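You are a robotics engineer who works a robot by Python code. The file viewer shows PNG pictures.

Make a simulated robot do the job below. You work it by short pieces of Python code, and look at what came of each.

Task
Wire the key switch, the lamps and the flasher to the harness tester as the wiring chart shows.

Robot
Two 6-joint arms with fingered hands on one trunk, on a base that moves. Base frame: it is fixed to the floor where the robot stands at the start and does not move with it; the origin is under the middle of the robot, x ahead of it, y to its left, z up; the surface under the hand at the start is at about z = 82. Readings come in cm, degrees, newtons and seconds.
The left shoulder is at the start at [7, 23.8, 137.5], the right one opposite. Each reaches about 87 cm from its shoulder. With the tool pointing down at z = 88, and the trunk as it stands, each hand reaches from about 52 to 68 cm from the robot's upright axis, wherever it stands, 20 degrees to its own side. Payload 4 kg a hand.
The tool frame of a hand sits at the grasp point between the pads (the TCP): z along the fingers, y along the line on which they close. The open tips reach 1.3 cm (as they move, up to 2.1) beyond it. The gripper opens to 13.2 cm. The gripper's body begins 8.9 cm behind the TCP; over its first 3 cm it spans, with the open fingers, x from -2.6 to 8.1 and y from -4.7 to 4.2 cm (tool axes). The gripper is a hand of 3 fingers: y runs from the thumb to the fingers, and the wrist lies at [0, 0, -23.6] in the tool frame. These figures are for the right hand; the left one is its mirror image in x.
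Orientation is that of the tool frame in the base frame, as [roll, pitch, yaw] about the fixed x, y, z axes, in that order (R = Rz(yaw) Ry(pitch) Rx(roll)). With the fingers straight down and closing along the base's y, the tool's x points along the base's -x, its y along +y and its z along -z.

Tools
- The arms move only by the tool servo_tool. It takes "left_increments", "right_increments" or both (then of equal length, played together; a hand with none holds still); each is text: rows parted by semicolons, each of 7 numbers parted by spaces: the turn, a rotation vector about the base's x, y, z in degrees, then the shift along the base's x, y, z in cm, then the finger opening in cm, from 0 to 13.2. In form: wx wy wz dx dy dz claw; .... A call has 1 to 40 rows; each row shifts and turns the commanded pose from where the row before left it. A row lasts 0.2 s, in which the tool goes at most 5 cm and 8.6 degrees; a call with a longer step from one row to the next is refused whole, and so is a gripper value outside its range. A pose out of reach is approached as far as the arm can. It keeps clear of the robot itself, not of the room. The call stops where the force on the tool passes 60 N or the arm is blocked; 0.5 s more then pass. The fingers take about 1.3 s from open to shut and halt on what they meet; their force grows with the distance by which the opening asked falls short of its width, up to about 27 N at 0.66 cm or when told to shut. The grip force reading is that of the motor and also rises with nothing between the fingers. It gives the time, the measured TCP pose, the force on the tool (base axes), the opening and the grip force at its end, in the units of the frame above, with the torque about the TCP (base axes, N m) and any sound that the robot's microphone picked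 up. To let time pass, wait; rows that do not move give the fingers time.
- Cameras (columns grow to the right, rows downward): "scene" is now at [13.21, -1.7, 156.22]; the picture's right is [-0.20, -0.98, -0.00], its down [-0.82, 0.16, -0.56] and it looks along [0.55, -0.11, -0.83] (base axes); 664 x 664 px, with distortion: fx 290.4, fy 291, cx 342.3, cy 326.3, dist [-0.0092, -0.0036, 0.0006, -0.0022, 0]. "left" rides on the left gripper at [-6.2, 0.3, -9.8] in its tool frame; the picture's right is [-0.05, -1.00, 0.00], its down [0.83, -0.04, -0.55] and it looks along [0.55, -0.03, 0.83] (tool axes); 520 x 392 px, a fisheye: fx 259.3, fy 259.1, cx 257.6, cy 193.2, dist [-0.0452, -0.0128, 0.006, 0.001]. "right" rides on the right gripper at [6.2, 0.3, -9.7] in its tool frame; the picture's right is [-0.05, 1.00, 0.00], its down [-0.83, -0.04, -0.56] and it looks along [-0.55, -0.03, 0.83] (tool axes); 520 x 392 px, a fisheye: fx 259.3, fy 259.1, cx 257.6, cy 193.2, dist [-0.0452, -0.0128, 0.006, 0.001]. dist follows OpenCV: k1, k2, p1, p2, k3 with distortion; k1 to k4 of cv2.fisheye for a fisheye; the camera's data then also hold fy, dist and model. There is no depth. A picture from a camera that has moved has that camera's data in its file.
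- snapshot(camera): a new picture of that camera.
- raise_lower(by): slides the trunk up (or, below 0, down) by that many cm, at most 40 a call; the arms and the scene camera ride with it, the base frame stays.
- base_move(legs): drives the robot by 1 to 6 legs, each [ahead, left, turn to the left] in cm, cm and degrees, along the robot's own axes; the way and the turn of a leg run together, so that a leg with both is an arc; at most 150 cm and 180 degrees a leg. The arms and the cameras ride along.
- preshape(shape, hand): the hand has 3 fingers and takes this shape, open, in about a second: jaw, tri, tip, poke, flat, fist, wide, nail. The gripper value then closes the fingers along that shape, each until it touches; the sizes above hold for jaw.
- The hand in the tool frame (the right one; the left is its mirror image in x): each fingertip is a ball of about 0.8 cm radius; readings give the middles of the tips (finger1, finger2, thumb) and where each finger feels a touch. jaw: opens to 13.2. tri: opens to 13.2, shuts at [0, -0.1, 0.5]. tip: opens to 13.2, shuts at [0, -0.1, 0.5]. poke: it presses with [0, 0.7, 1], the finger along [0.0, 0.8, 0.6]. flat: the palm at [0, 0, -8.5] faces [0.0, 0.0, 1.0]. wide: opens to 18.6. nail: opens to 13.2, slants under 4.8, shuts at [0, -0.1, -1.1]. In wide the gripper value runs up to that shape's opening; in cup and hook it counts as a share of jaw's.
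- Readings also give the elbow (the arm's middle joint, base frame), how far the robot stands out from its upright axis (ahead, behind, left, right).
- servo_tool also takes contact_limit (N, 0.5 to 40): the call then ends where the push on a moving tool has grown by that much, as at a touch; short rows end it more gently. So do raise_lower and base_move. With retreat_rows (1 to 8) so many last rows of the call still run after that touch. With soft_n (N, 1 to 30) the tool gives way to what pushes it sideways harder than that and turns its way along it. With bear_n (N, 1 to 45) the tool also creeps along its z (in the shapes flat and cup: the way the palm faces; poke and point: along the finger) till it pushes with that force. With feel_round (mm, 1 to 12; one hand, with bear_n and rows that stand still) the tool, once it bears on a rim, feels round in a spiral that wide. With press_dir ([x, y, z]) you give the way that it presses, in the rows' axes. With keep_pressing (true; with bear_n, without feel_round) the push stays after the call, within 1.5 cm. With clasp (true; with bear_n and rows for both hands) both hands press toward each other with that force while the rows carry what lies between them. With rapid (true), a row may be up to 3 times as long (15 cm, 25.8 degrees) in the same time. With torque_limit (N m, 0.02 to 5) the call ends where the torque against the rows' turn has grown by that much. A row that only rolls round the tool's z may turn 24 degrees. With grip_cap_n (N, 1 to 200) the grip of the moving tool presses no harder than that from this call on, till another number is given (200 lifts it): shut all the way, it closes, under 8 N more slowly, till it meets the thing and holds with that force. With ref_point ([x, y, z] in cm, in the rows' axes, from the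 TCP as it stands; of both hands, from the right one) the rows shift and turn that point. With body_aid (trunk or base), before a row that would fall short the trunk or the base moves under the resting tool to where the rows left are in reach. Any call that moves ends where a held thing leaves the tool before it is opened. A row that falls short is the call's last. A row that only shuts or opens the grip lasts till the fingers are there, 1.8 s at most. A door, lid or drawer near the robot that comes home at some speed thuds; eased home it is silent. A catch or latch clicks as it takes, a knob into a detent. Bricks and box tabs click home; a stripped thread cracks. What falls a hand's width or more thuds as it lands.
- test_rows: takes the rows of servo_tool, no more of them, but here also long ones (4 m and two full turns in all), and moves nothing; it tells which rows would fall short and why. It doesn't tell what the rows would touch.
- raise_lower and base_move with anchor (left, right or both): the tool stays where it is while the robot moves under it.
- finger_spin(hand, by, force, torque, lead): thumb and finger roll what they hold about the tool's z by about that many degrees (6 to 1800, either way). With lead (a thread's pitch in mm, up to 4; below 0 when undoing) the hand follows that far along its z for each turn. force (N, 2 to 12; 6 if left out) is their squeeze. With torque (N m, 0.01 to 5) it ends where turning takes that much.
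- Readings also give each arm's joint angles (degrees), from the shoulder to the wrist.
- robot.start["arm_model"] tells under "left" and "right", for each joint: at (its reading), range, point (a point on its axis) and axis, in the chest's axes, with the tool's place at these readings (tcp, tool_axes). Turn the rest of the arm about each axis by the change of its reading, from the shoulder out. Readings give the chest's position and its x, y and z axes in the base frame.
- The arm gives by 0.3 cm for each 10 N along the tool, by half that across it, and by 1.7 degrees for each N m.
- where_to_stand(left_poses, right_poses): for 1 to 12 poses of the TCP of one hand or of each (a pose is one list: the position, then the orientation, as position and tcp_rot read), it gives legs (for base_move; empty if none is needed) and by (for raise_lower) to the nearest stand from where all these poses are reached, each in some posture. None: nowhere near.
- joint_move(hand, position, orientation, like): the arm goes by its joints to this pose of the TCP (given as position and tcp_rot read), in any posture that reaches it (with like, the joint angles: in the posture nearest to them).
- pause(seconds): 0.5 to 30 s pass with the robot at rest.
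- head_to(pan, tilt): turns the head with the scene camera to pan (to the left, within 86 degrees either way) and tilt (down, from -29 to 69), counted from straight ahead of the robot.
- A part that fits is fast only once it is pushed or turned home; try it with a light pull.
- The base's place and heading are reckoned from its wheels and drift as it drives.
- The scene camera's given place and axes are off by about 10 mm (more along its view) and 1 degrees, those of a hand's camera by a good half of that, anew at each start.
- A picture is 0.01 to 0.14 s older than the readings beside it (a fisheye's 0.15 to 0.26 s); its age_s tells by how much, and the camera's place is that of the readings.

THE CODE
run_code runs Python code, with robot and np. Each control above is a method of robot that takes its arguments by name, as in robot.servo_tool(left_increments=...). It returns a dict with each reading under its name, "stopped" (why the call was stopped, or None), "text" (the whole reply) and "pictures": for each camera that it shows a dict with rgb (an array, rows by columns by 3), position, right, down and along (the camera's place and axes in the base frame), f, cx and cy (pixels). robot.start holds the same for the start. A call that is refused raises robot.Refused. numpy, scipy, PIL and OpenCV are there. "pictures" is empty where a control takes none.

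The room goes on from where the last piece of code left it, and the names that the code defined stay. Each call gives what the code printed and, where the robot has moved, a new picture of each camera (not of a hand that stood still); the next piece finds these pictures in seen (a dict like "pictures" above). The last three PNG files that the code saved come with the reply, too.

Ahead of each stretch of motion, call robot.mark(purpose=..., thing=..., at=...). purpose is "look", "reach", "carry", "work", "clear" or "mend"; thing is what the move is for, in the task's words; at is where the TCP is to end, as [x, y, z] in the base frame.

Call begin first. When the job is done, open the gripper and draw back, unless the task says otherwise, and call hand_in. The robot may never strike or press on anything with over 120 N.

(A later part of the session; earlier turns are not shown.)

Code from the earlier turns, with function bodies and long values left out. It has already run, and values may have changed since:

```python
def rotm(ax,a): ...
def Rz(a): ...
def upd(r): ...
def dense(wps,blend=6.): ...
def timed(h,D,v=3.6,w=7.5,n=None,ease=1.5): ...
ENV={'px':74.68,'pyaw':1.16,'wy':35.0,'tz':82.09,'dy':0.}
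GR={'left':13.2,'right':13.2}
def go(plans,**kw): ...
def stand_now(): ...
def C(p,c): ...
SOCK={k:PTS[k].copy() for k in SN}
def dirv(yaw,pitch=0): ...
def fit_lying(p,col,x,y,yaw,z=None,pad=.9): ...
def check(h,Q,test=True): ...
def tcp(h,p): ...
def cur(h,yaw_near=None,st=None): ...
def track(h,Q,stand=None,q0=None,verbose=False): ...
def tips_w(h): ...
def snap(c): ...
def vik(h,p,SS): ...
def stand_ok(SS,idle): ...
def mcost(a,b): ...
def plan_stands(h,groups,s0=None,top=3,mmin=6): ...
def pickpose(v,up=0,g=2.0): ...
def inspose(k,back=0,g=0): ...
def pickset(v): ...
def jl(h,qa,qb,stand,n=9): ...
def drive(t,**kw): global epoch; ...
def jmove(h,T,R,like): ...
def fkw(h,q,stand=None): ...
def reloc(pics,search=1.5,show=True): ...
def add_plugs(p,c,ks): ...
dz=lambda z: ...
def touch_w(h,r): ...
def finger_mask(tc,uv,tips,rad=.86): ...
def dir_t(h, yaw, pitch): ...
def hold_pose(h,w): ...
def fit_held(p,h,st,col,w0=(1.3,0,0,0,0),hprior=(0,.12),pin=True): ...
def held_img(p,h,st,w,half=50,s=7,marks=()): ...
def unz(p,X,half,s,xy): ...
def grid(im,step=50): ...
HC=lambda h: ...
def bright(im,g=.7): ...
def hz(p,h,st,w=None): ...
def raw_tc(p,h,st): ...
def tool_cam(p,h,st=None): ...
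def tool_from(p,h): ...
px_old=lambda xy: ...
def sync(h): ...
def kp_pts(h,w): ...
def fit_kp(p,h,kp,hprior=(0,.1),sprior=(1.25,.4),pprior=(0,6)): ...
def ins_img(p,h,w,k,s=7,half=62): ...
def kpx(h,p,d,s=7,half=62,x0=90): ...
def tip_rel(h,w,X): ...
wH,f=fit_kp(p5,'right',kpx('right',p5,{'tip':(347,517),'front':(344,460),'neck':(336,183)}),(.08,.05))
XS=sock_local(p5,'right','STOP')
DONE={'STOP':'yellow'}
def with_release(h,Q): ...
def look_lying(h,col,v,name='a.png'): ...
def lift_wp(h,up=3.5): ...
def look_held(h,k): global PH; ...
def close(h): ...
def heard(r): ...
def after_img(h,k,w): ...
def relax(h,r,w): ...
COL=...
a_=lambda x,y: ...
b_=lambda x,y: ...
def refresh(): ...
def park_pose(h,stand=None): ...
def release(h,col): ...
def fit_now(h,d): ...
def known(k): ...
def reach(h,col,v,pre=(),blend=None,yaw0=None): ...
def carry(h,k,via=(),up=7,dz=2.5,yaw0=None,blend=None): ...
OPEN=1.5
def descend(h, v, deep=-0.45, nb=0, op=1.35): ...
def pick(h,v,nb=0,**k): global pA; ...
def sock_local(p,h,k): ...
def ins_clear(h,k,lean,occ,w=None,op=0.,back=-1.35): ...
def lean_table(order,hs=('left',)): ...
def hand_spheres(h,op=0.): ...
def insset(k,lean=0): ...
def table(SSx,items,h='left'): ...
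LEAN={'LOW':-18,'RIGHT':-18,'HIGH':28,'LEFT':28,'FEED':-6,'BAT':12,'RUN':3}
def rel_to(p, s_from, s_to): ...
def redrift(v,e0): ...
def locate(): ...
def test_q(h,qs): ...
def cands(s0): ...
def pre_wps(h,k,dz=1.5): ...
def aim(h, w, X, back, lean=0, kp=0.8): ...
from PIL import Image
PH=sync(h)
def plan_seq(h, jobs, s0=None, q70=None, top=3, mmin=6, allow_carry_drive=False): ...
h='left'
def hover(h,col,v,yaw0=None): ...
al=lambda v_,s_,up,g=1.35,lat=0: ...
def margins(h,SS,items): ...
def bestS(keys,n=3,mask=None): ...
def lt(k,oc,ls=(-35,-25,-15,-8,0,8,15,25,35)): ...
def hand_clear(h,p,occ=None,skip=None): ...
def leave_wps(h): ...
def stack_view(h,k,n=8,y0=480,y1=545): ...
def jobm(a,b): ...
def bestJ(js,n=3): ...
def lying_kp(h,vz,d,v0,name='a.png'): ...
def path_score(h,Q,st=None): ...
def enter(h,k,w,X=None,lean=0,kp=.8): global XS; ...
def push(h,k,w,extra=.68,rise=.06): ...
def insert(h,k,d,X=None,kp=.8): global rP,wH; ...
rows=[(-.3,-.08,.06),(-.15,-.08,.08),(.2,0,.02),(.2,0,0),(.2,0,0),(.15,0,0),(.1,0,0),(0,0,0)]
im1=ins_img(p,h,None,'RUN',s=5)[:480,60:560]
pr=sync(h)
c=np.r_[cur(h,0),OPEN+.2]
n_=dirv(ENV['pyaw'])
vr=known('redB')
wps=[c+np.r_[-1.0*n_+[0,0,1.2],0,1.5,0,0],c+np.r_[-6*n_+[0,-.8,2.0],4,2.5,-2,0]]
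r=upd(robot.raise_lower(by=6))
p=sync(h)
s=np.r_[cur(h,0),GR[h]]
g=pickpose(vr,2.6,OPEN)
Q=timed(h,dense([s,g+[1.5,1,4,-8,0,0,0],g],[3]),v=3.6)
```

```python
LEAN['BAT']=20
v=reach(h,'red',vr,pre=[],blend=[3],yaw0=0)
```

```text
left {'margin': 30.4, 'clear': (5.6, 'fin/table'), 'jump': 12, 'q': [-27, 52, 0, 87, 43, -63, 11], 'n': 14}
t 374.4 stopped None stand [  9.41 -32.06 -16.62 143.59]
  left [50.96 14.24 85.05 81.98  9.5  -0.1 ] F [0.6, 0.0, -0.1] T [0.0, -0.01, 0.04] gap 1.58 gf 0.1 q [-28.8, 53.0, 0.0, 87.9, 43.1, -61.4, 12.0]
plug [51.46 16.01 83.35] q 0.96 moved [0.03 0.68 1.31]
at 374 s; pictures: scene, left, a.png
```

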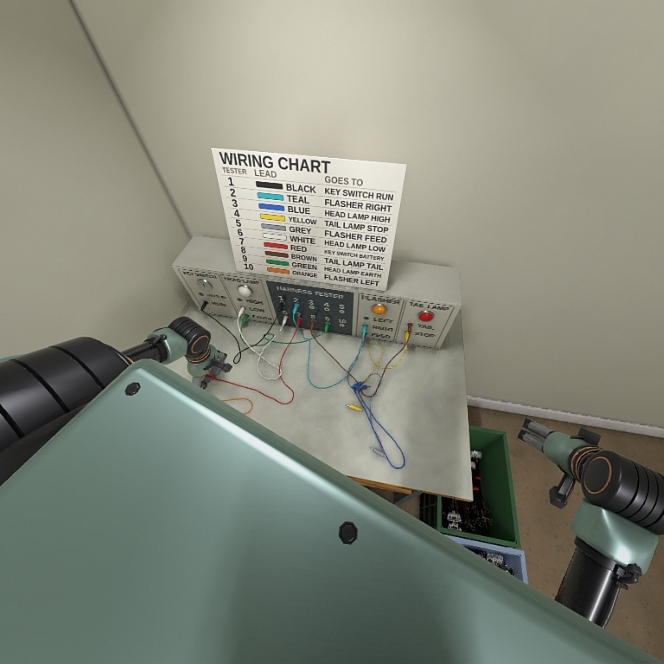

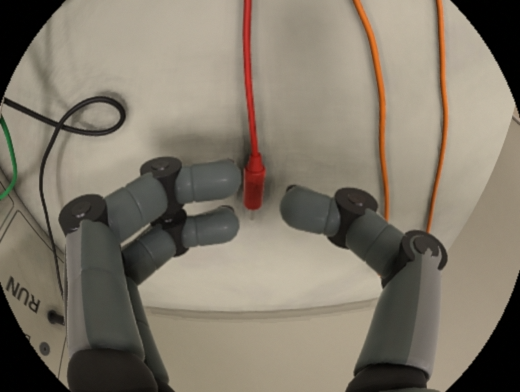

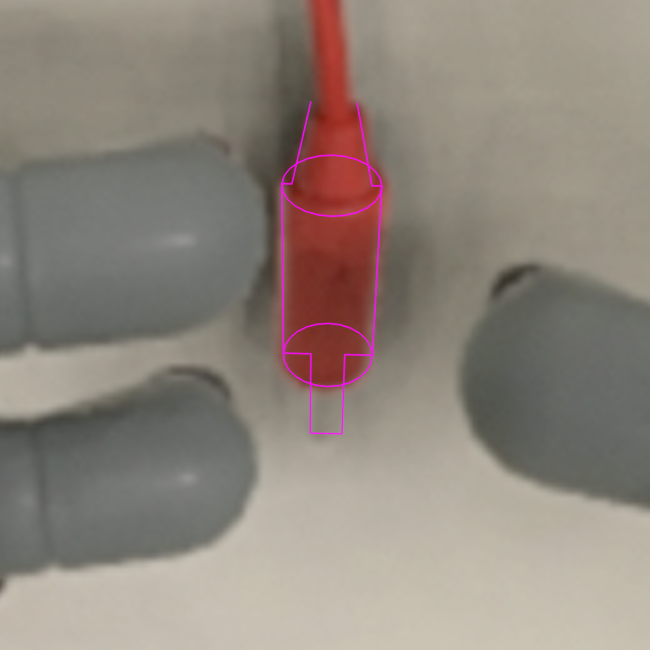

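```python
v[:2]-=.1*dirv(v[2])[:2]
pick(h,v)
robot.mark(purpose='carry',thing='red lead',at=tcp(h,inspose('BAT')).tolist())
s=np.r_[cur(h,83),0]
Q=timed(h,dense([s,s+[0.5,0.3,6.5,0,0,0,0],[58,21,93,35,9.5,10,0]]+pre_wps(h,'BAT',1.0),[4,6,4]),v=3.0); print(path_score(h,Q)); assert path_score(h,Q)>8 and check(h,Q)
r=go({h:Q},grip_cap_n=16); print(r[h+'_fingertips'],r.get(h+'_touch'),heard(r)); look_held(h,'BAT'); stack_view(h,'BAT')
```

```text
t 376.2 stopped None stand [  9.37 -32.08 -16.62 143.59]
  left [51.39 14.72 82.35 83.62  9.5  -0.49] F [1.2, 0.0, 2.8] T [-0.05, -0.04, 0.0] gap 1.33 gf 0.0 q [-23.7, 47.3, 0.0, 80.6, 40.0, -60.5, 7.8]
  off [-0.    0.03 -0.22  0.34 -0.07 -0.44] tips z [82.87 83.11 83.1 ] touch [[52.17, 13.05, 82.17], None, None]
  closed [[-1.13, 0.53, -1.12], [1.22, 1.11, -1.03], [0.03, -1.5, -1.08]] F [1.6, -0.2, 4.1] gf 3.7 [[51.93, 13.17, 82.08], None, [50.86, 15.03, 82.79]]
27.232774378592655
left {'margin': 34.4, 'clear': (3.7, 'palm-/panel'), 'jump': 11, 'q': [5, 52, 0, 60, 34, -66, -95], 'n': 17}
t 381.4 stopped None stand [  9.55 -31.96 -16.62 143.61]
  left [67.52 25.65 93.16 -2.28  7.79 20.33] F [-0.2, -0.4, -0.1] T [-0.02, -0.02, 0.02] gap 0.01 gf 10.8 q [2.8, 52.6, 0.0, 60.9, 34.6, -65.3, -93.6]
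[[-1.13, 0.29, -1.23], [1.22, 0.99, -1.13], [0.06, -1.11, -1.25]] [[-0.63, 0.0, -0.87], [1.43, 0.37, -0.6], [0.37, -0.64, -0.54]] []
at 381 s; pictures: scene, left, a.png
```

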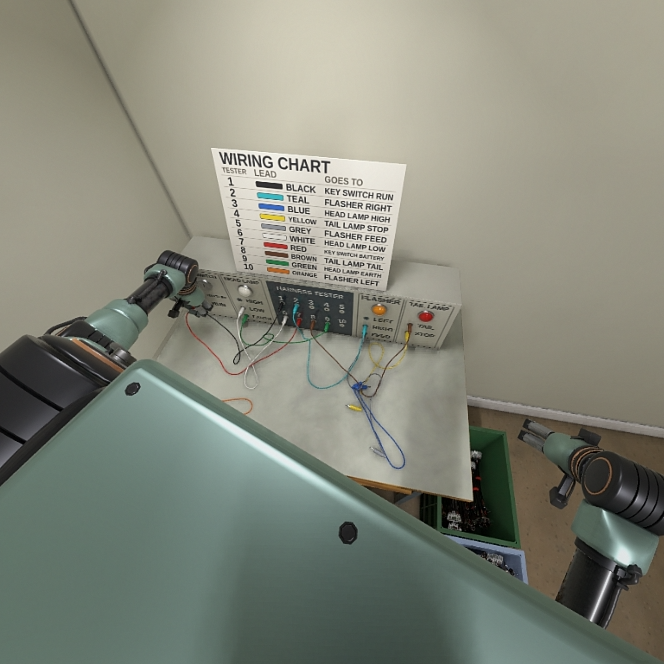

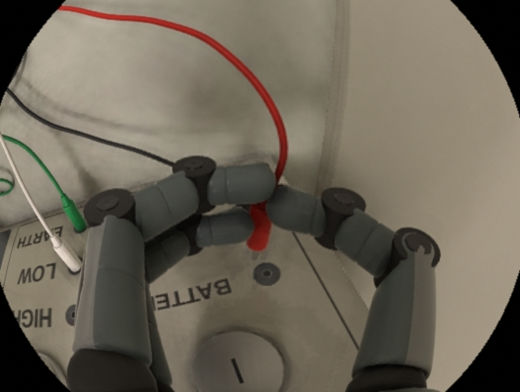

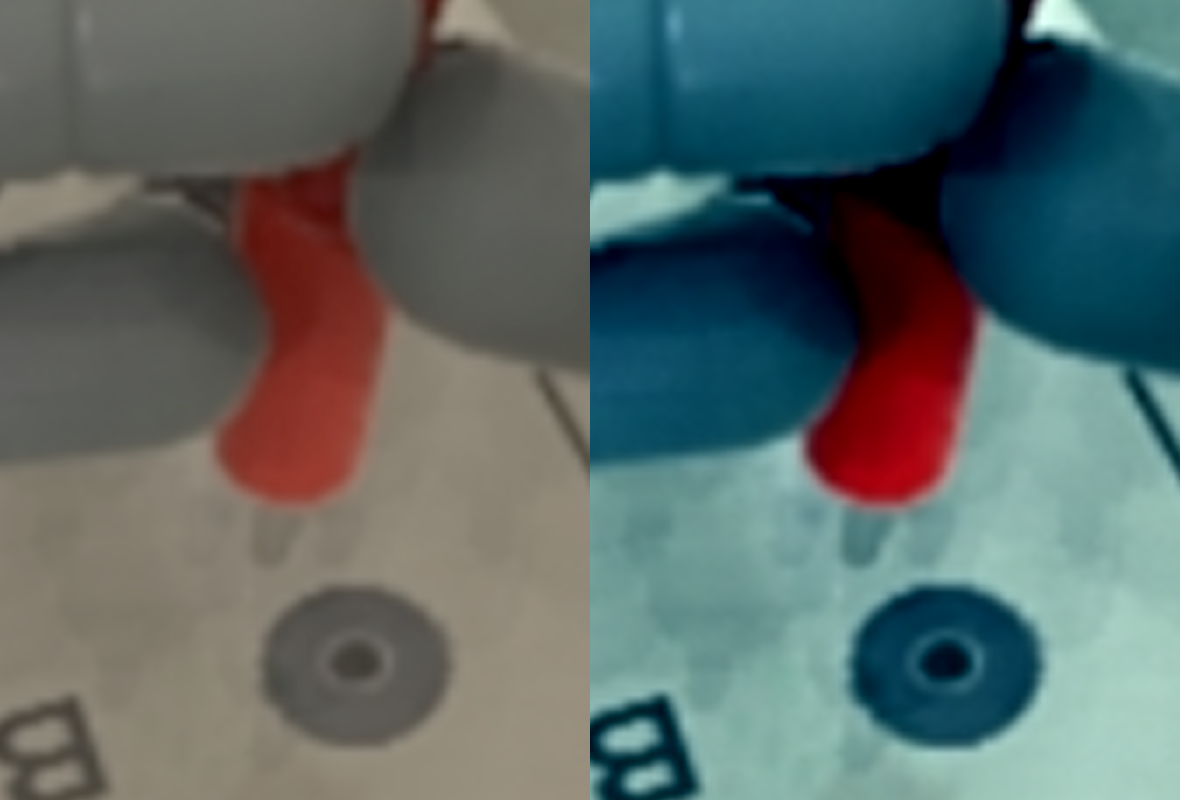

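```python
d={'tip':(269,565),'front':(283,503),'neck':(317,228)}
w=fit_now(h,d)
for kp_ in(.8,.4):
    a0=aim(h,w,SOCK['BAT'],-1.35,20,kp=kp_); print(a0,hand_clear(h,a0),vik(h,aim(h,w,SOCK['BAT']+[.3,0,0],-2.03,20,kp=kp_),np.array([stand_now()])))
Image.fromarray(np.hstack([ins_img(PH,h,None,'BAT')[:800,140:730],ins_img(PH,h,w,'BAT')[:800,140:730]])).save('a.png')
```

```text
hold [ 1.51 -0.01  0.2  -1.86  2.44] res [ 0.11 -0.48 -0.14  0.68  0.09 -0.29 -0.03  0.43  0.41 -0.19]
[70.46 25.71 93.15  3.74  8.22 19.99  0.  ] (0.41, 'lamp') (array([16.92]), array([[ 18.93,  46.67,   0.  ,  46.17,  25.2 , -66.59, -96.08]]))
[70.46 25.73 93.08  3.74  9.2  19.99  0.  ] (0.51, 'lamp') (array([17.81]), array([[ 17.54,  47.04,   0.  ,  47.44,  26.02, -65.7 , -95.49]]))
at 381 s; pictures: a.png
```

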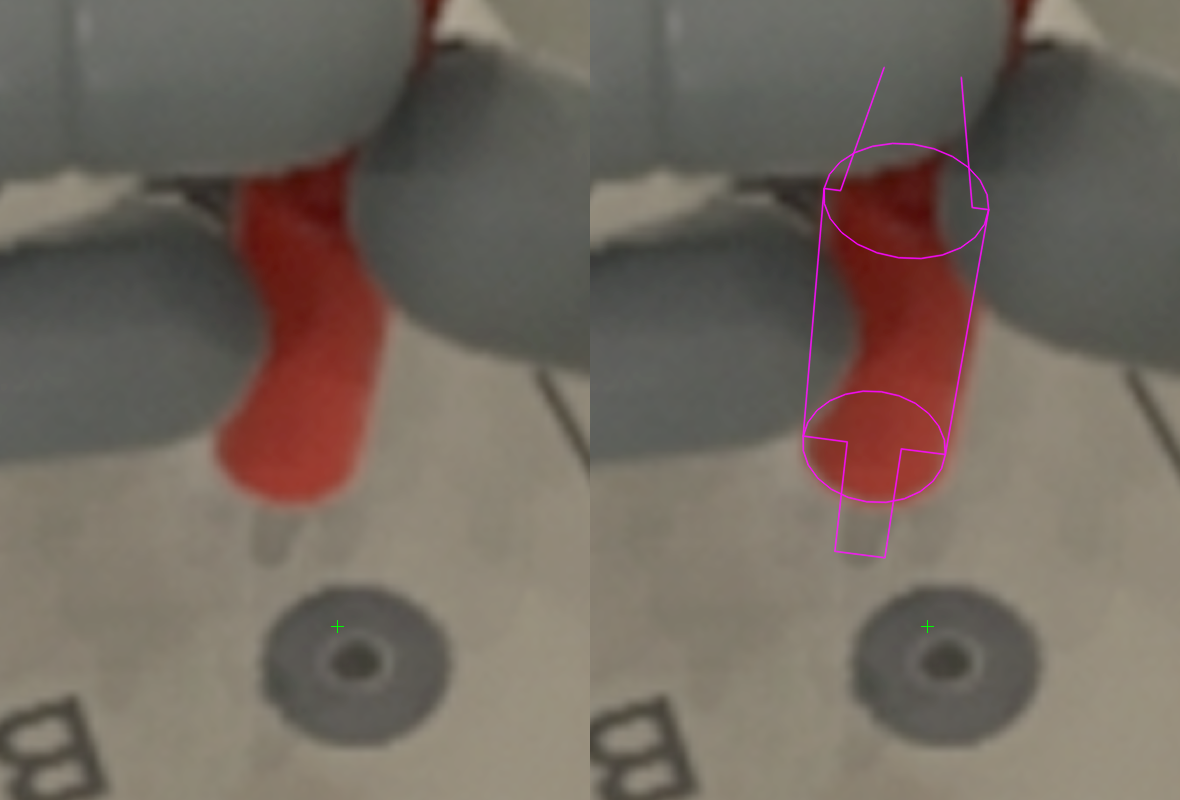

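```python
insert('left','BAT',d,kp=.6)
```

```text
hold [ 1.51 -0.01  0.2  -1.86  2.44] res [ 0.11 -0.48 -0.14  0.68  0.09 -0.29 -0.03  0.43  0.41 -0.19]
panel shift [0.15 0.04 0.3 ] ['BAT'] rms 0.7
tip rel [-1.52 -0.58 -0.33]
t 383.1 stopped None stand [  9.54 -31.94 -16.62 143.61]
  left [69.47 25.68 93.24  3.51  8.82 19.78] F [-1.9, -0.2, -0.3] T [0.01, 0.03, 0.02] gap 0.01 gf 10.6 q [11.3, 49.5, 0.0, 53.6, 29.9, -66.7, -92.7]
entered [ 0.46  0.17 -0.09] []
t 384.7 stopped None stand [  9.09 -31.98 -16.6  143.65]
  left [70.17 25.79 93.22  3.53  8.29 19.81] F [-15.4, -2.7, 0.5] T [0.02, -0.06, -0.05] gap 0.01 gf 24.8 q [16.4, 47.6, 0.0, 48.1, 27.0, -66.3, -95.5]
pushed [ 1.33  0.08 -0.24] [] [[-1.31, 0.2, -1.29], [1.21, 0.99, -0.96], [0.05, -1.06, -1.13]]
NOT SEATED
at 385 s; pictures: scene, left, a.png
```

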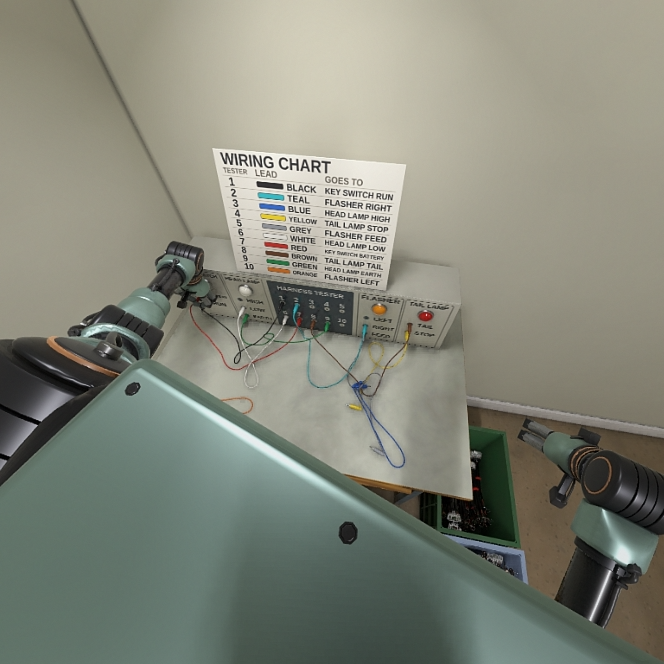

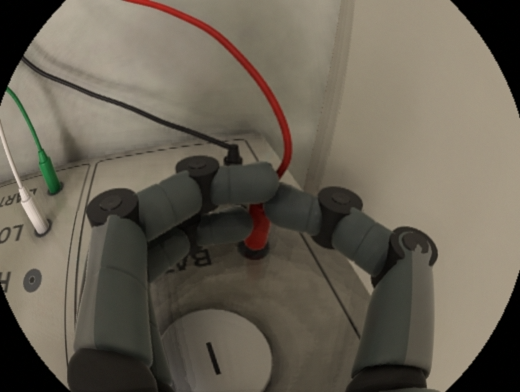

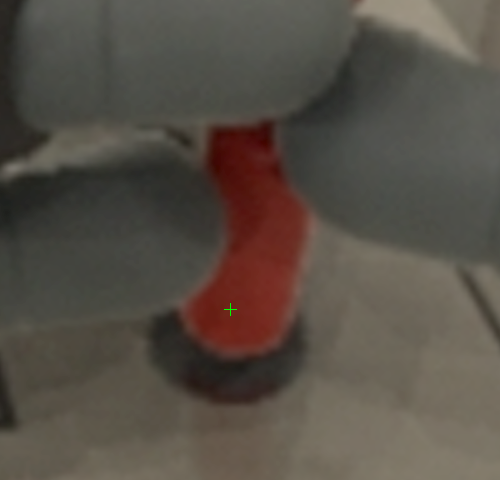

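```python
rows=[(.12,-.05,.03),(.15,-.05,.03),(.15,0,0),(.1,0,0),(0,0,0)]
r=upd(robot.servo_tool(left_increments=';'.join('0 0 0 %.2f %.2f %.2f 0'%x for x in rows),contact_limit=14,grip_cap_n=27)); sync(h)
print(r['stopped'],r['left_force'],r['left_torque'],heard(r),tip_rel(h,wH,XS),r['left_fingertips'])
if any('snap' in x for x in heard(r)): relax(h,r,wH); DONE['BAT']=COL['BAT']
after_img(h,'BAT',wH);
```

```text
None [-18.8, -2.4, -0.9] [0.04, -0.07, -0.03] ['heard: snap'] [ 1.57  0.08 -0.01] [[-1.31, 0.2, -1.29], [1.21, 0.99, -0.96], [0.05, -1.06, -1.13]]
t 386.8 stopped None stand [  9.37 -31.92 -16.66 143.56]
  left [70.58 25.75 93.31  3.34  8.61 19.79] F [-3.7, 0.3, -2.1] T [0.02, -0.01, 0.06] gap 0.01 gf 26.8 q [15.3, 48.1, 0.0, 49.8, 27.6, -66.6, -94.6]
relaxed [ 1.58 -0.13 -0.03] []
at 387 s; pictures: scene, left, a.png
```

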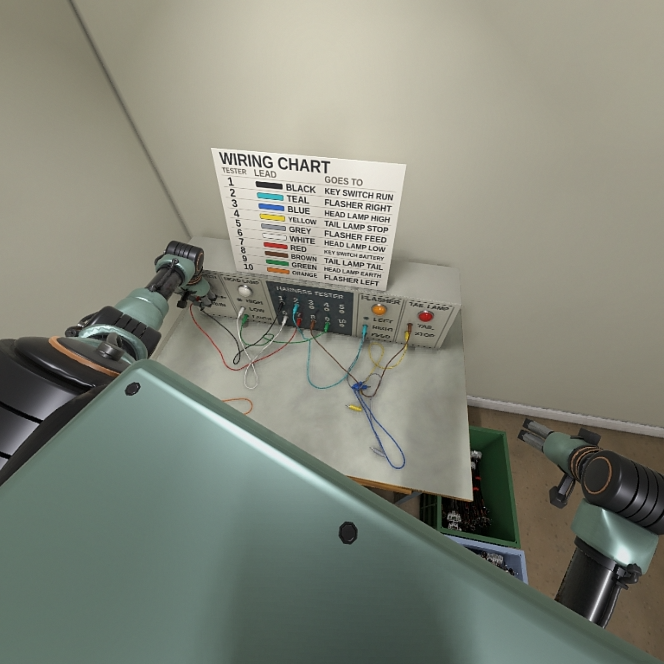

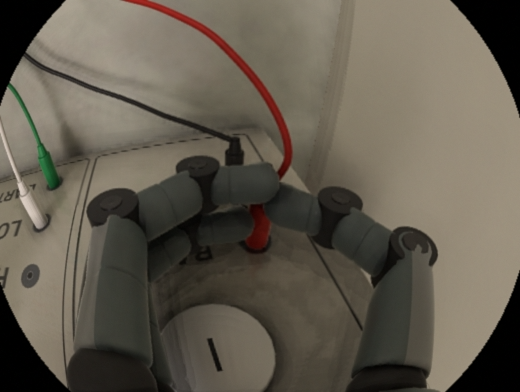

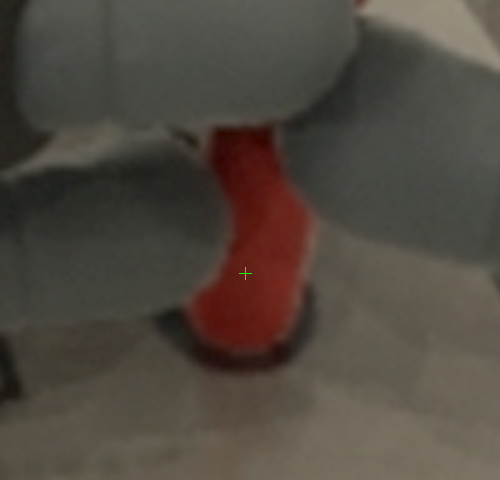

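```python
release(h,'red'); pr=sync(h)
c=np.r_[cur(h,0),OPEN+.2]; n_=dirv(ENV['pyaw']); u_=Rz(ENV['pyaw'])@rotm([1,0,0],np.radians(c[5]))@np.array([0,0,1.])
vo=known('orangeA'); print(vo)
wps=[c+np.r_[-1.1*n_+1.3*u_,0,1.0,0,0],c+np.r_[-7*n_+2.0*u_,12,1,-8,0]]
Q=timed(h,dense([c]+wps,[1.2]),v=3); print([hand_clear(h,p_,skip='BAT') for p_ in Q],path_score(h,Q)); assert check(h,Q)
go({h:Q}); robot.mark(purpose='reach',thing='orange lead',at=tcp(h,pickpose(vo)).tolist()); r=upd(robot.raise_lower(by=147.7-stand_now()[3])); p=sync(h); print(stand_now(),cur(h,0))
Image.fromarray(ins_img(pr,h,None,'BAT',s=5)[:480,60:560]).save('a.png')
s=np.r_[cur(h,0),GR[h]]; g=pickpose(vo,2.6,OPEN)
for via in([52,24,90.5,60,9.5,3,OPEN],[52,24,89,75,9.5,3,OPEN],[54,22,89,60,9.5,5,OPEN]):
    Q=timed(h,dense([s,via,g+[1.5,0,2.2,-4,0,0,0],g,pickpose(vo,0,OPEN)],[6,2,1]),v=3.6); print(path_score(h,Q),track(h,Q))
```

```text
released [[-1.2, 1.65, -1.15], [1.19, 1.68, -1.1], [-0.04, -1.77, -1.24]] []
[ 40.84  25.93 104.81]
[(-0.05, 'lamp'), (0.43, 'lamp'), (1.8, 'lamp'), (3.25, 'lamp'), (4.83, 'lamp'), (5.36, 'lamp')] 21.98860886685327
left {'margin': 39.8, 'clear': (0.5, 'fin/panel'), 'jump': 8, 'q': [-9, 62, 0, 70, 51, -67, -72], 'n': 5}
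t 389.3 stopped None stand [  9.37 -31.91 -16.63 143.56]
  left [63.72 24.86 95.31 15.53  9.71 11.93] F [0.0, 0.5, 0.0] T [-0.01, 0.0, -0.01] gap 1.73 gf 0.0 q [-11.3, 63.5, 0.0, 71.4, 52.9, -65.2, -70.7]
(np.float64(9.510210105702715), np.float64(-31.93100507852385), np.float64(-16.624608240714835), np.float64(147.84)) [63.98 24.91 99.51 15.57  9.5  11.9 ]
22.614988843664534 {'margin': 24.2, 'clear': (3.0, 'fin/table'), 'jump': 8, 'q': [-33, 50, 0, 65, 54, -46, 14], 'n': 15}
22.703856730254415 {'margin': 24.3, 'clear': (3.0, 'fin/table'), 'jump': 9, 'q': [-33, 50, 0, 65, 54, -46, 14], 'n': 15}
22.675356577486454 {'margin': 24.2, 'clear': (3.0, 'fin/table'), 'jump': 8, 'q': [-33, 50, 0, 65, 54, -46, 14], 'n': 15}
at 390 s; pictures: scene, right, left, a.png
```

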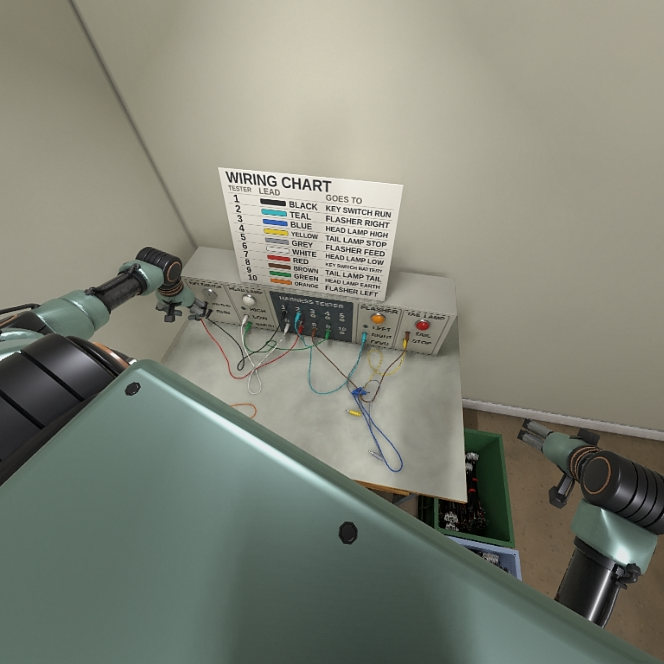

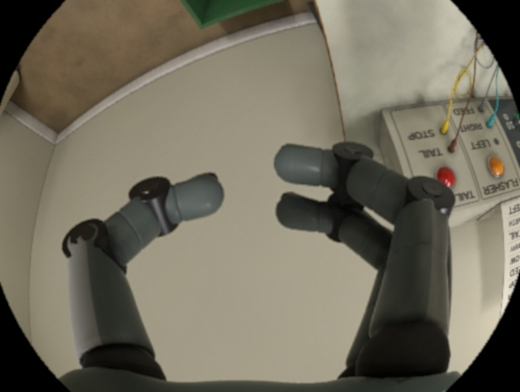

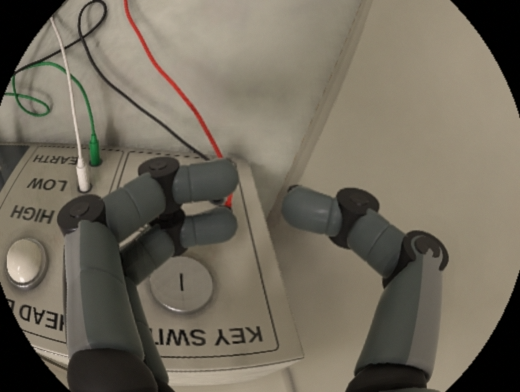

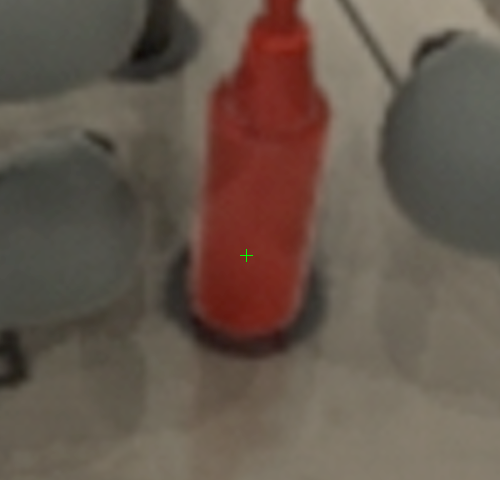

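```python
vo=known('orangeB')+[0,.5,0]; print(vo); g=pickpose(vo,2.6,OPEN)
robot.mark(purpose='reach',thing='orange lead',at=tcp(h,pickpose(vo)).tolist())
Qt=timed(h,dense([s,[51,24,90,70,9.5,3,OPEN],g+[1.5,0,2.0,-4,0,0,0],g,pickpose(vo,0,OPEN),pickpose(vo,5.5,OPEN)+[2,-1,0,0,0,0,0]],[6,2,1,0]),v=3.6); print(path_score(h,Qt),track(h,Qt))
Q=timed(h,dense([s,[51,24,90,70,9.5,3,OPEN],g+[1.5,0,2.0,-4,0,0,0],g],[6,2]),v=3.6)
assert path_score(h,Qt)>6 and check(h,Q)
go({h:Q}); v=look_lying(h,'orange',vo)
p=snap(h); v2,q=fit_lying(C(p,h),'orange',*(known('orangeA')+np.r_[(v-known('orangeB'))[:2],0])); d_=v2[:2]-v[:2]; print(v2,q,'along',d_@dirv(v[2])[:2],'left',d_@dirv(v[2]+90)[:2])
```

```text
[ 36.98  25.4  104.95]
10.99876463040362 {'margin': 12.8, 'clear': (4.2, 'fin/table'), 'jump': 10, 'q': [-53, 65, 0, 84, 58, -39, 33], 'n': 16}
left {'margin': 16.4, 'clear': (5.6, 'fin/table'), 'jump': 9, 'q': [-48, 57, 0, 77, 56, -40, 25], 'n': 14}
t 393.8 stopped None stand [  9.46 -31.98 -16.62 147.84]
  left [ 36.91  24.51  85.05 105.08   9.8   -0.1 ] F [0.2, -0.1, 0.3] T [-0.02, -0.01, -0.03] gap 1.61 gf 0.1 q [-49.0, 57.2, 0.0, 77.9, 55.9, -39.0, 26.2]
plug [ 37.11  25.15 104.84] q 0.97 moved [ 0.13 -0.25 -0.11]
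[ 41.34  24.69 104.07] 0.6969818692073546 along -1.532942243953733 left -3.970159640663094
at 394 s; pictures: scene, left, a.png
```

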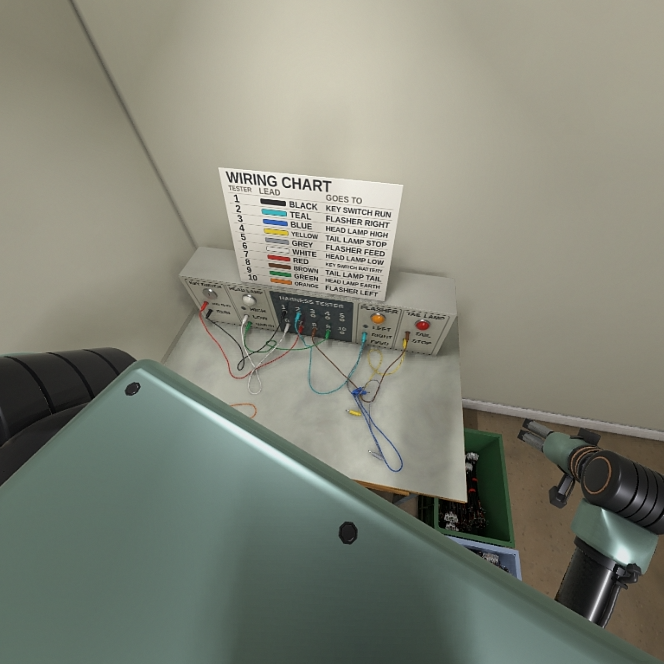

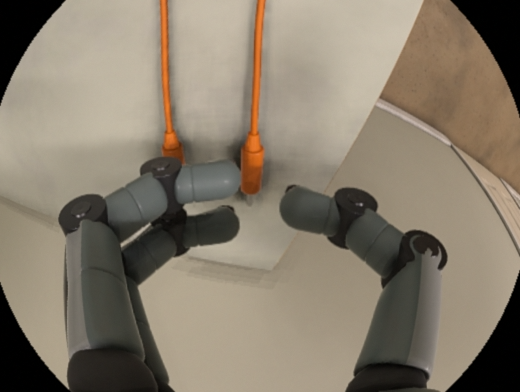

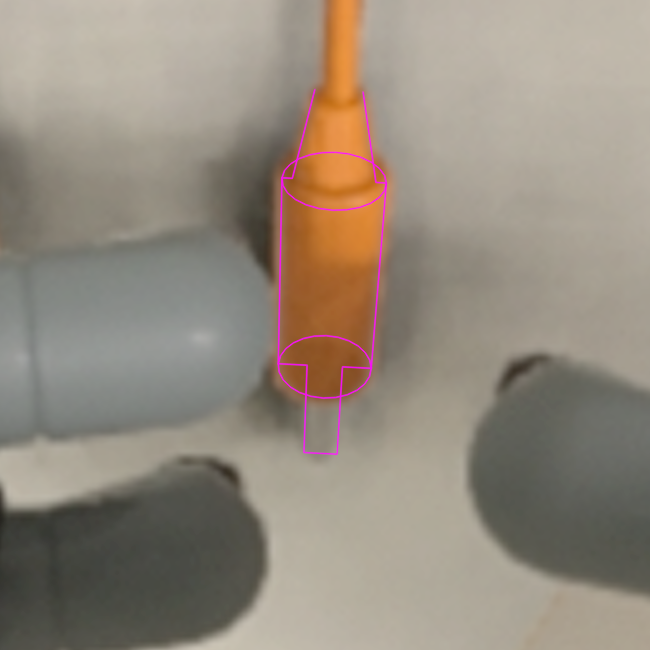

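```python
e,r=descend(h,v,nb=-.7); z=tips_w(h)[:,2]-ENV['tz']
assert z[2]<1.2 and z[0]<1.0 and z[1]<1.42 and r[h+'_force'][2]<12
ok=close(h); print(ok,tips_w(h)[:,2]); p=snap(h)
Image.fromarray(bright(p['rgb'][110:300,130:400])).resize((1080,760),Image.LANCZOS).save('a.png')
s=np.r_[cur(h,105),0]
for v1 in([46,12,90,80,9.5,0,0],[48,15,89.5,80,9.5,0,0]):
    Q=timed(h,dense([s,s+[1.2,-.3,4.5,0,0,0,0],v1,[55,-12,92,25,9.5,4,0]]+pre_wps(h,'10',2.5),[3,7,7,4]),v=3.3); print(path_score(h,Q),track(h,Q))
print([hand_clear(h,p_) for p_ in Q[-5:]])
```

```text
t 395.5 stopped None stand [  9.23 -31.98 -16.62 147.81]
  left [ 37.49  23.96  82.28 104.51   9.31  -2.96] F [-1.4, 0.5, 7.7] T [-0.01, -0.15, -0.01] gap 1.38 gf 0.0 q [-42.5, 50.3, 0.0, 71.8, 51.1, -37.6, 21.2]
  off [-0.03  0.02 -0.21 -0.26 -0.09 -0.34] tips z [82.81 83.2  82.94] touch [[38.84, 22.63, 82.05], [40.95, 25.79, 83.15], [36.62, 23.33, 81.97]]
  closed [[-1.23, 1.01, -1.23], [1.2, 0.96, -1.13], [-0.01, -1.13, -1.31]] F [0.6, -0.4, 6.3] gf 8.4 [[38.3, 22.81, 82.23], [37.6, 25.07, 82.58], [37.01, 23.92, 82.48]]
True [82.83 83.12 83.  ]
12.940315359749889 {'margin': 11.5, 'clear': (3.7, 'palm-/panel'), 'jump': 11, 'q': [20, 1, 0, 61, -10, -74, -74], 'n': 21}
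14.203126400693321 {'margin': 11.5, 'clear': (3.7, 'palm-/panel'), 'jump': 11, 'q': [20, 1, 0, 61, -10, -74, -74], 'n': 21}
[(9.59, '9'), (8.19, '9'), (5.42, 'RIGHT'), (2.51, 'RIGHT'), (1.6, 'RIGHT')]
at 397 s; pictures: scene, left, a.png
```

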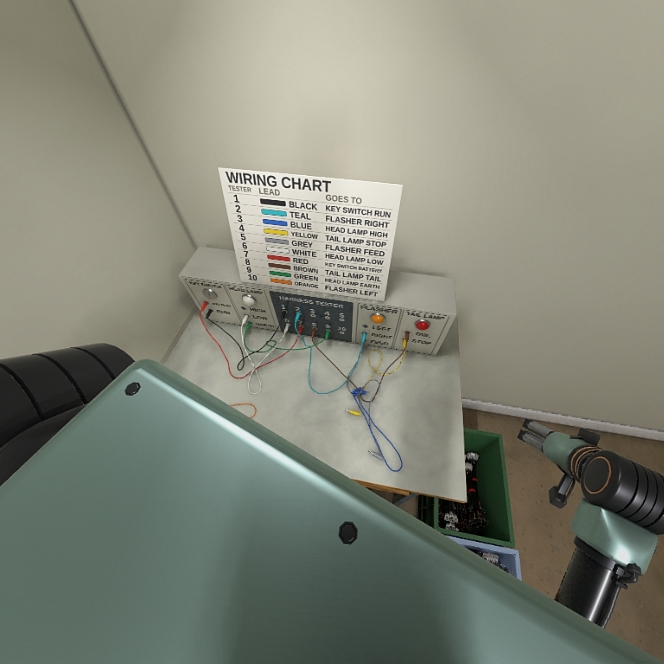

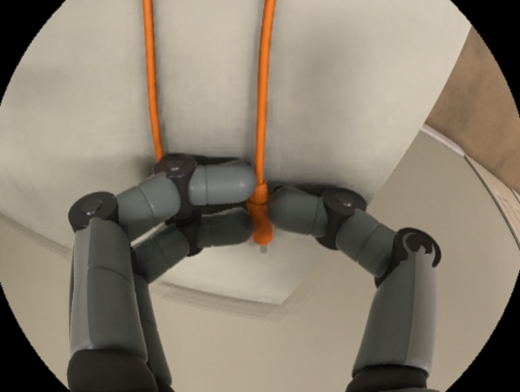

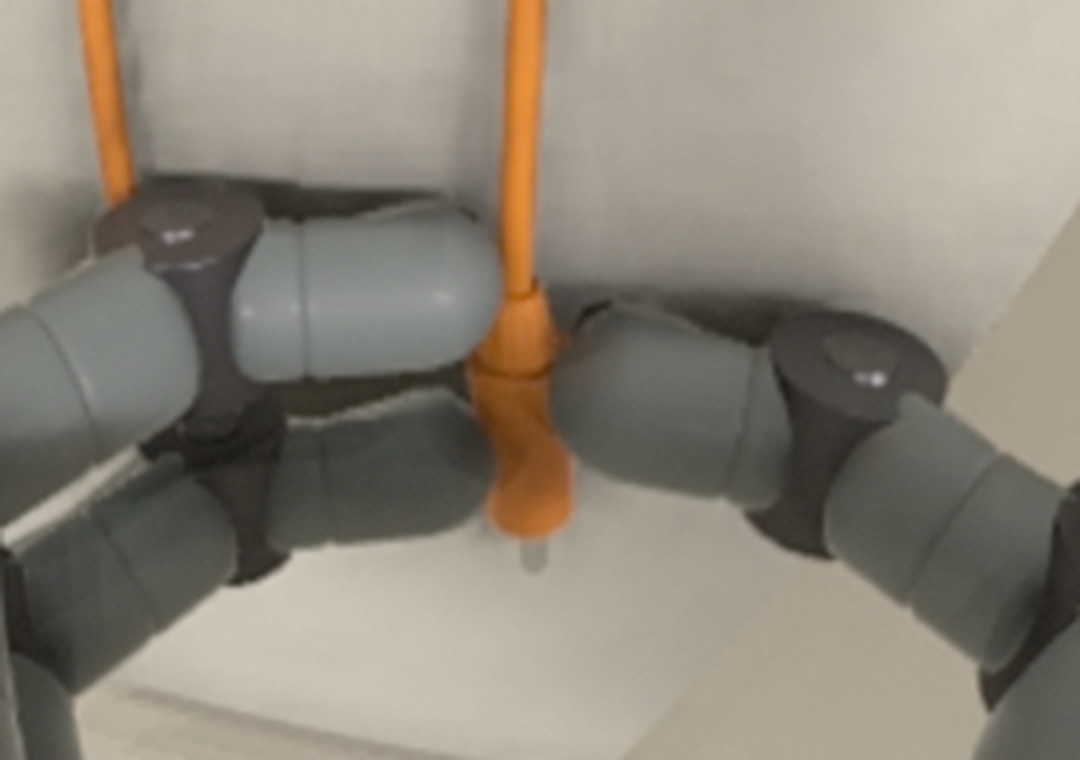

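```python
robot.mark(purpose='carry',thing='orange lead',at=tcp(h,inspose('10')).tolist())
Q=timed(h,dense([s,s+[1.0,-.3,4.8,0,0,0,0],[46,12,90,80,9.5,0,0],[54,-12,92,25,9.5,4,0]]+pre_wps(h,'10',2.5),[3,7,7,4]),v=3.2); assert check(h,Q)
r=go({h:Q},grip_cap_n=16); print(r[h+'_fingertips'],r.get(h+'_touch'),heard(r)); look_held(h,'10'); stack_view(h,'10')
```

```text
left {'margin': 11.4, 'clear': (3.7, 'palm-/panel'), 'jump': 11, 'q': [20, 1, 0, 61, -10, -74, -74], 'n': 21}
t 401.7 stopped None stand [  9.53 -32.13 -16.62 147.9 ]
  left [ 69.1  -19.9   87.48  -2.13   8.61   9.1 ] F [-0.4, 0.4, -0.3] T [0.02, -0.02, 0.02] gap 0.25 gf 11.5 q [18.4, 0.9, 0.0, 62.1, -10.5, -74.4, -74.1]
[[-1.16, 0.76, -1.1], [1.2, 0.96, -1.13], [0.04, -1.15, -1.23]] [[-1.03, 0.28, -0.81], [0.97, 0.42, -0.57], [0.21, -0.48, -0.74]] []
at 402 s; pictures: scene, left, a.png
```

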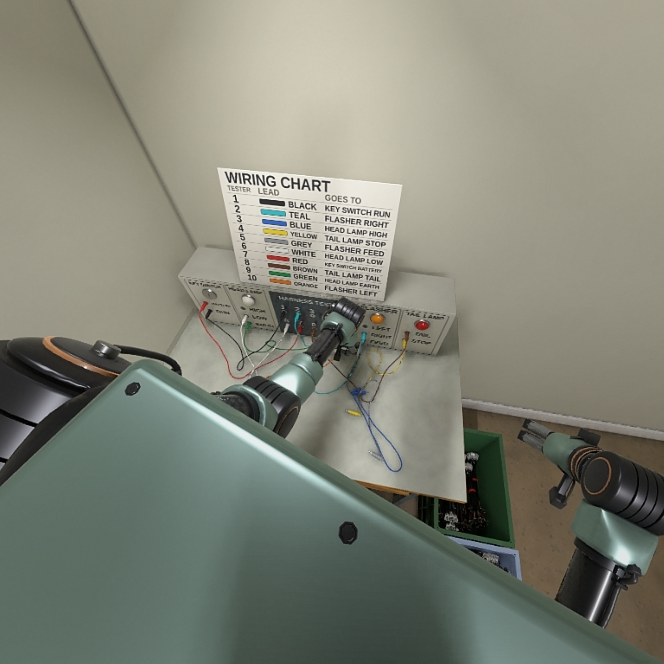

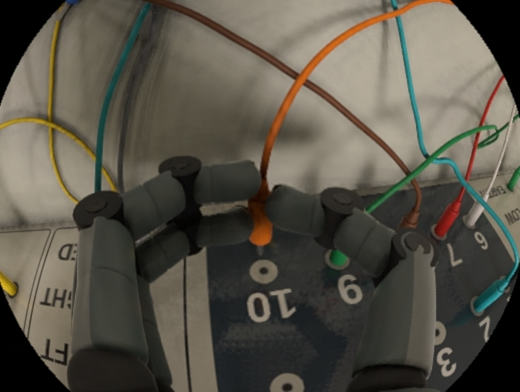

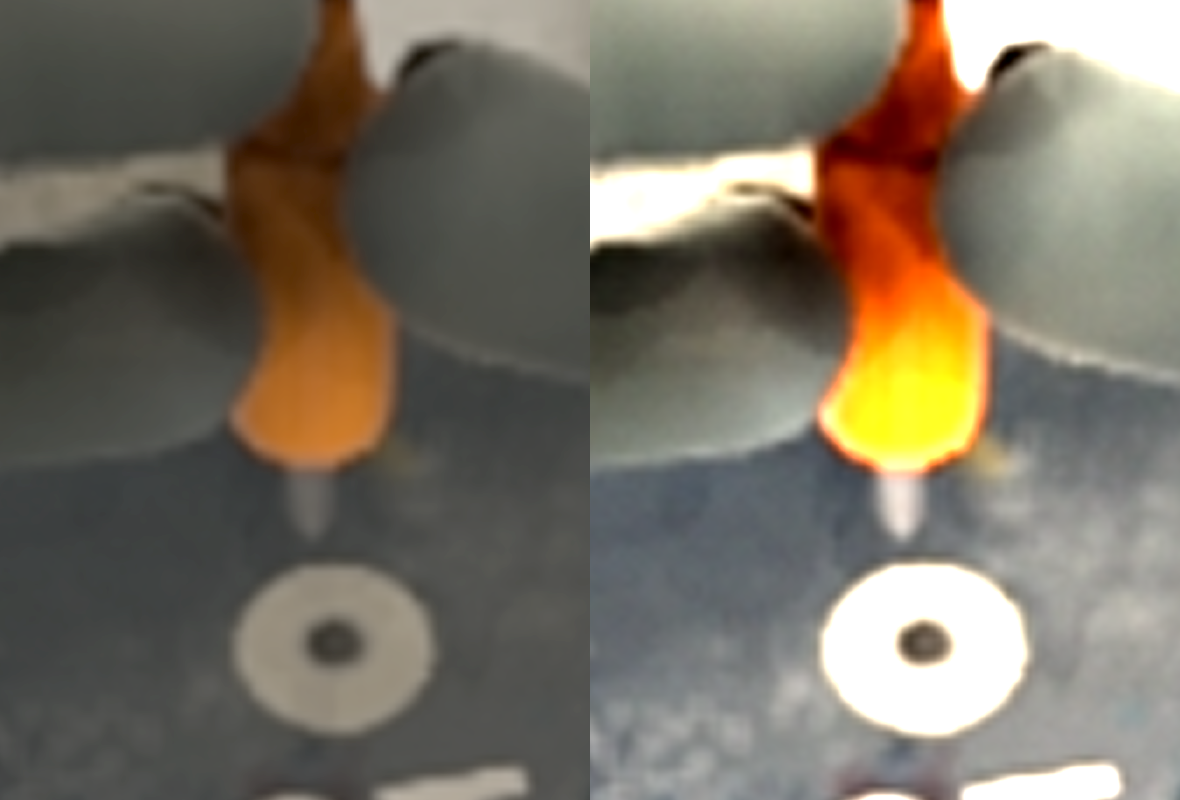

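```python
d={'tip':(313,541),'front':(313,467),'neck':(303,160)}
w=fit_now(h,d)
for L in(4,6,8,10): print(L,ins_clear(h,'10',L,list(DONE),w=w),ins_clear(h,'10',L,list(DONE),w=w,op=.55),ins_clear(h,'10',L,list(DONE),w=w,op=.7),vik(h,aim(h,w,SOCK['10']+[.2,0,0],-2.03,L),np.array([stand_now()]))[0])
```

```text
hold [ 1.01 -0.09  0.19  4.16  4.65] res [ 0.3  -0.4  -0.43  0.54  0.33 -0.17 -0.08 -0.4   0.77  0.42]
4 ((0.5036681559225736, '9'), 0.3449550408829003) ((0.15555888724415812, '9'), 0.3449550408829003) ((0.07511074203291945, '9'), 0.3449550408829003) [16.5]
6 ((0.5989632407601667, '9'), 0.34495504088289497) ((0.2749453612420599, '9'), 0.34495504088289497) ((0.20168272605087345, '9'), 0.34495504088289497) [15.7]
8 ((0.6689458930784449, 'RIGHT'), 0.34495504088290296) ((0.39725276217146466, '9'), 0.34495504088290296) ((0.33069839995398775, '9'), 0.34495504088290296) [14.76]
10 ((0.5004089073939064, 'RIGHT'), 0.34495504088290474) ((0.23987999033740537, 'RIGHT'), 0.34495504088290474) ((0.16959112602237236, 'RIGHT'), 0.34495504088290474) [13.66]
at 402 s; pictures: none, as the robot has not moved
```

```python
LEAN['10']=8
insert('left','10',d,kp=.7)
```

```text
hold [ 1.01 -0.09  0.19  4.16  4.65] res [ 0.3  -0.4  -0.43  0.54  0.33 -0.17 -0.08 -0.4   0.77  0.42]
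panel shift [0.08 0.04 0.11] ['10'] rms 0.3
tip rel [-1.74 -0.15 -0.01]
t 403.6 stopped None stand [  9.38 -32.17 -16.62 147.78]
  left [ 71.11 -19.87  87.72  -2.32   5.36   8.36] F [-2.2, 0.1, 0.1] T [-0.06, -0.03, 0.04] gap 0.24 gf 16.1 q [26.0, 2.3, 0.0, 51.3, -7.6, -74.1, -75.2]
entered [ 0.36 -0.08 -0.04] []
t 405.2 stopped None stand [  8.94 -32.15 -16.61 147.75]
  left [ 71.81 -19.79  87.55  -2.42   4.75   8.17] F [-19.0, 0.9, 3.0] T [0.03, -0.15, 0.0] gap 0.12 gf 25.1 q [29.4, 2.6, 0.0, 45.6, -7.0, -72.4, -75.3]
pushed [ 1.02 -0.05 -0.12] [] [[-1.16, 0.76, -1.1], [1.2, 0.96, -1.13], [-0.02, -1.06, -1.23]]
NOT SEATED
at 405 s; pictures: scene, right, left, a.png
```

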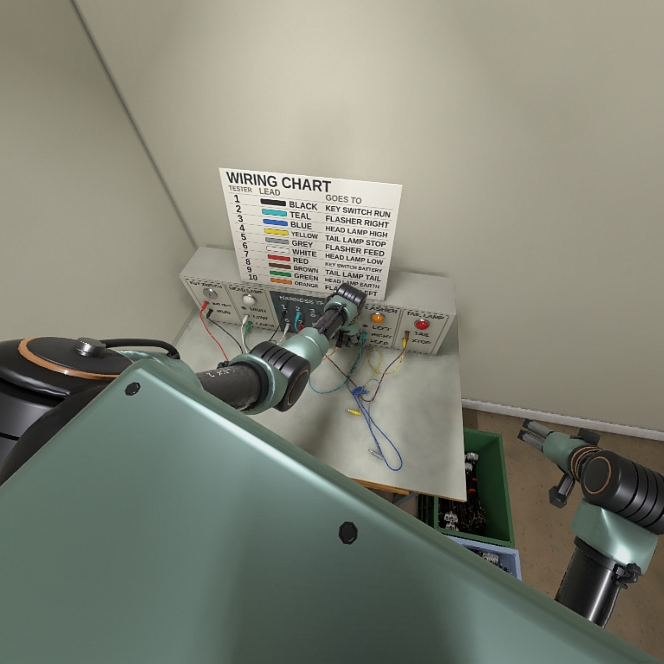

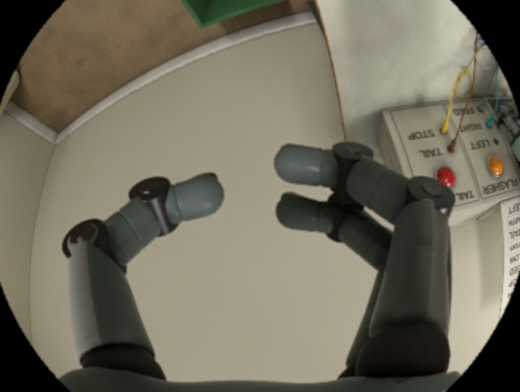

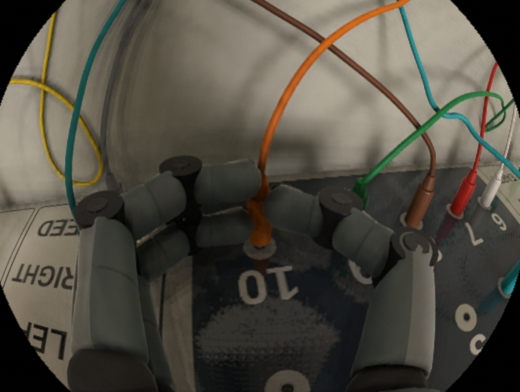

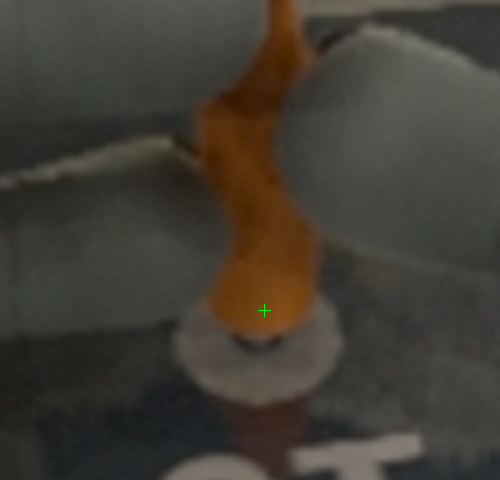

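```python
def nudge(h,k,rows,limit=14):
    r=upd(robot.servo_tool(**{h+'_increments':';'.join('0 0 0 %.2f %.2f %.2f 0'%x for x in rows)},contact_limit=limit,grip_cap_n=27)); sync(h)
    print(r['stopped'],r[h+'_force'],r[h+'_torque'],heard(r),tip_rel(h,wH,XS),r[h+'_fingertips']); ok=any('snap' in x for x in heard(r))
    if ok: relax(h,r,wH); DONE[k]=COL[k]
    after_img(h,k,wH); print('SEATED' if ok else 'NOT SEATED'); return ok
nudge(h,'10',[(-.15,.02,.1),(.05,.02,.08),(.2,0,.02),(.2,0,0),(.15,0,0),(.1,0,0),(0,0,0)])
```

```text
None [-20.1, -1.3, 2.7] [0.01, -0.12, 0.0] ['heard: snap'] [ 1.45 -0.03 -0.03] [[-1.16, 0.76, -1.1], [1.14, 0.97, -1.05], [-0.01, -1.05, -1.16]]
t 407.7 stopped None stand [  9.49 -32.21 -16.63 147.82]
  left [ 72.28 -19.68  87.85  -2.28   5.15   8.07] F [-5.7, -0.3, -1.9] T [0.02, 0.01, 0.06] gap 0.04 gf 26.8 q [28.9, 2.7, 0.0, 47.2, -6.9, -72.8, -75.4]
relaxed [ 1.5  -0.08  0.01] []
SEATED
at 408 s; pictures: scene, left, a.png
```

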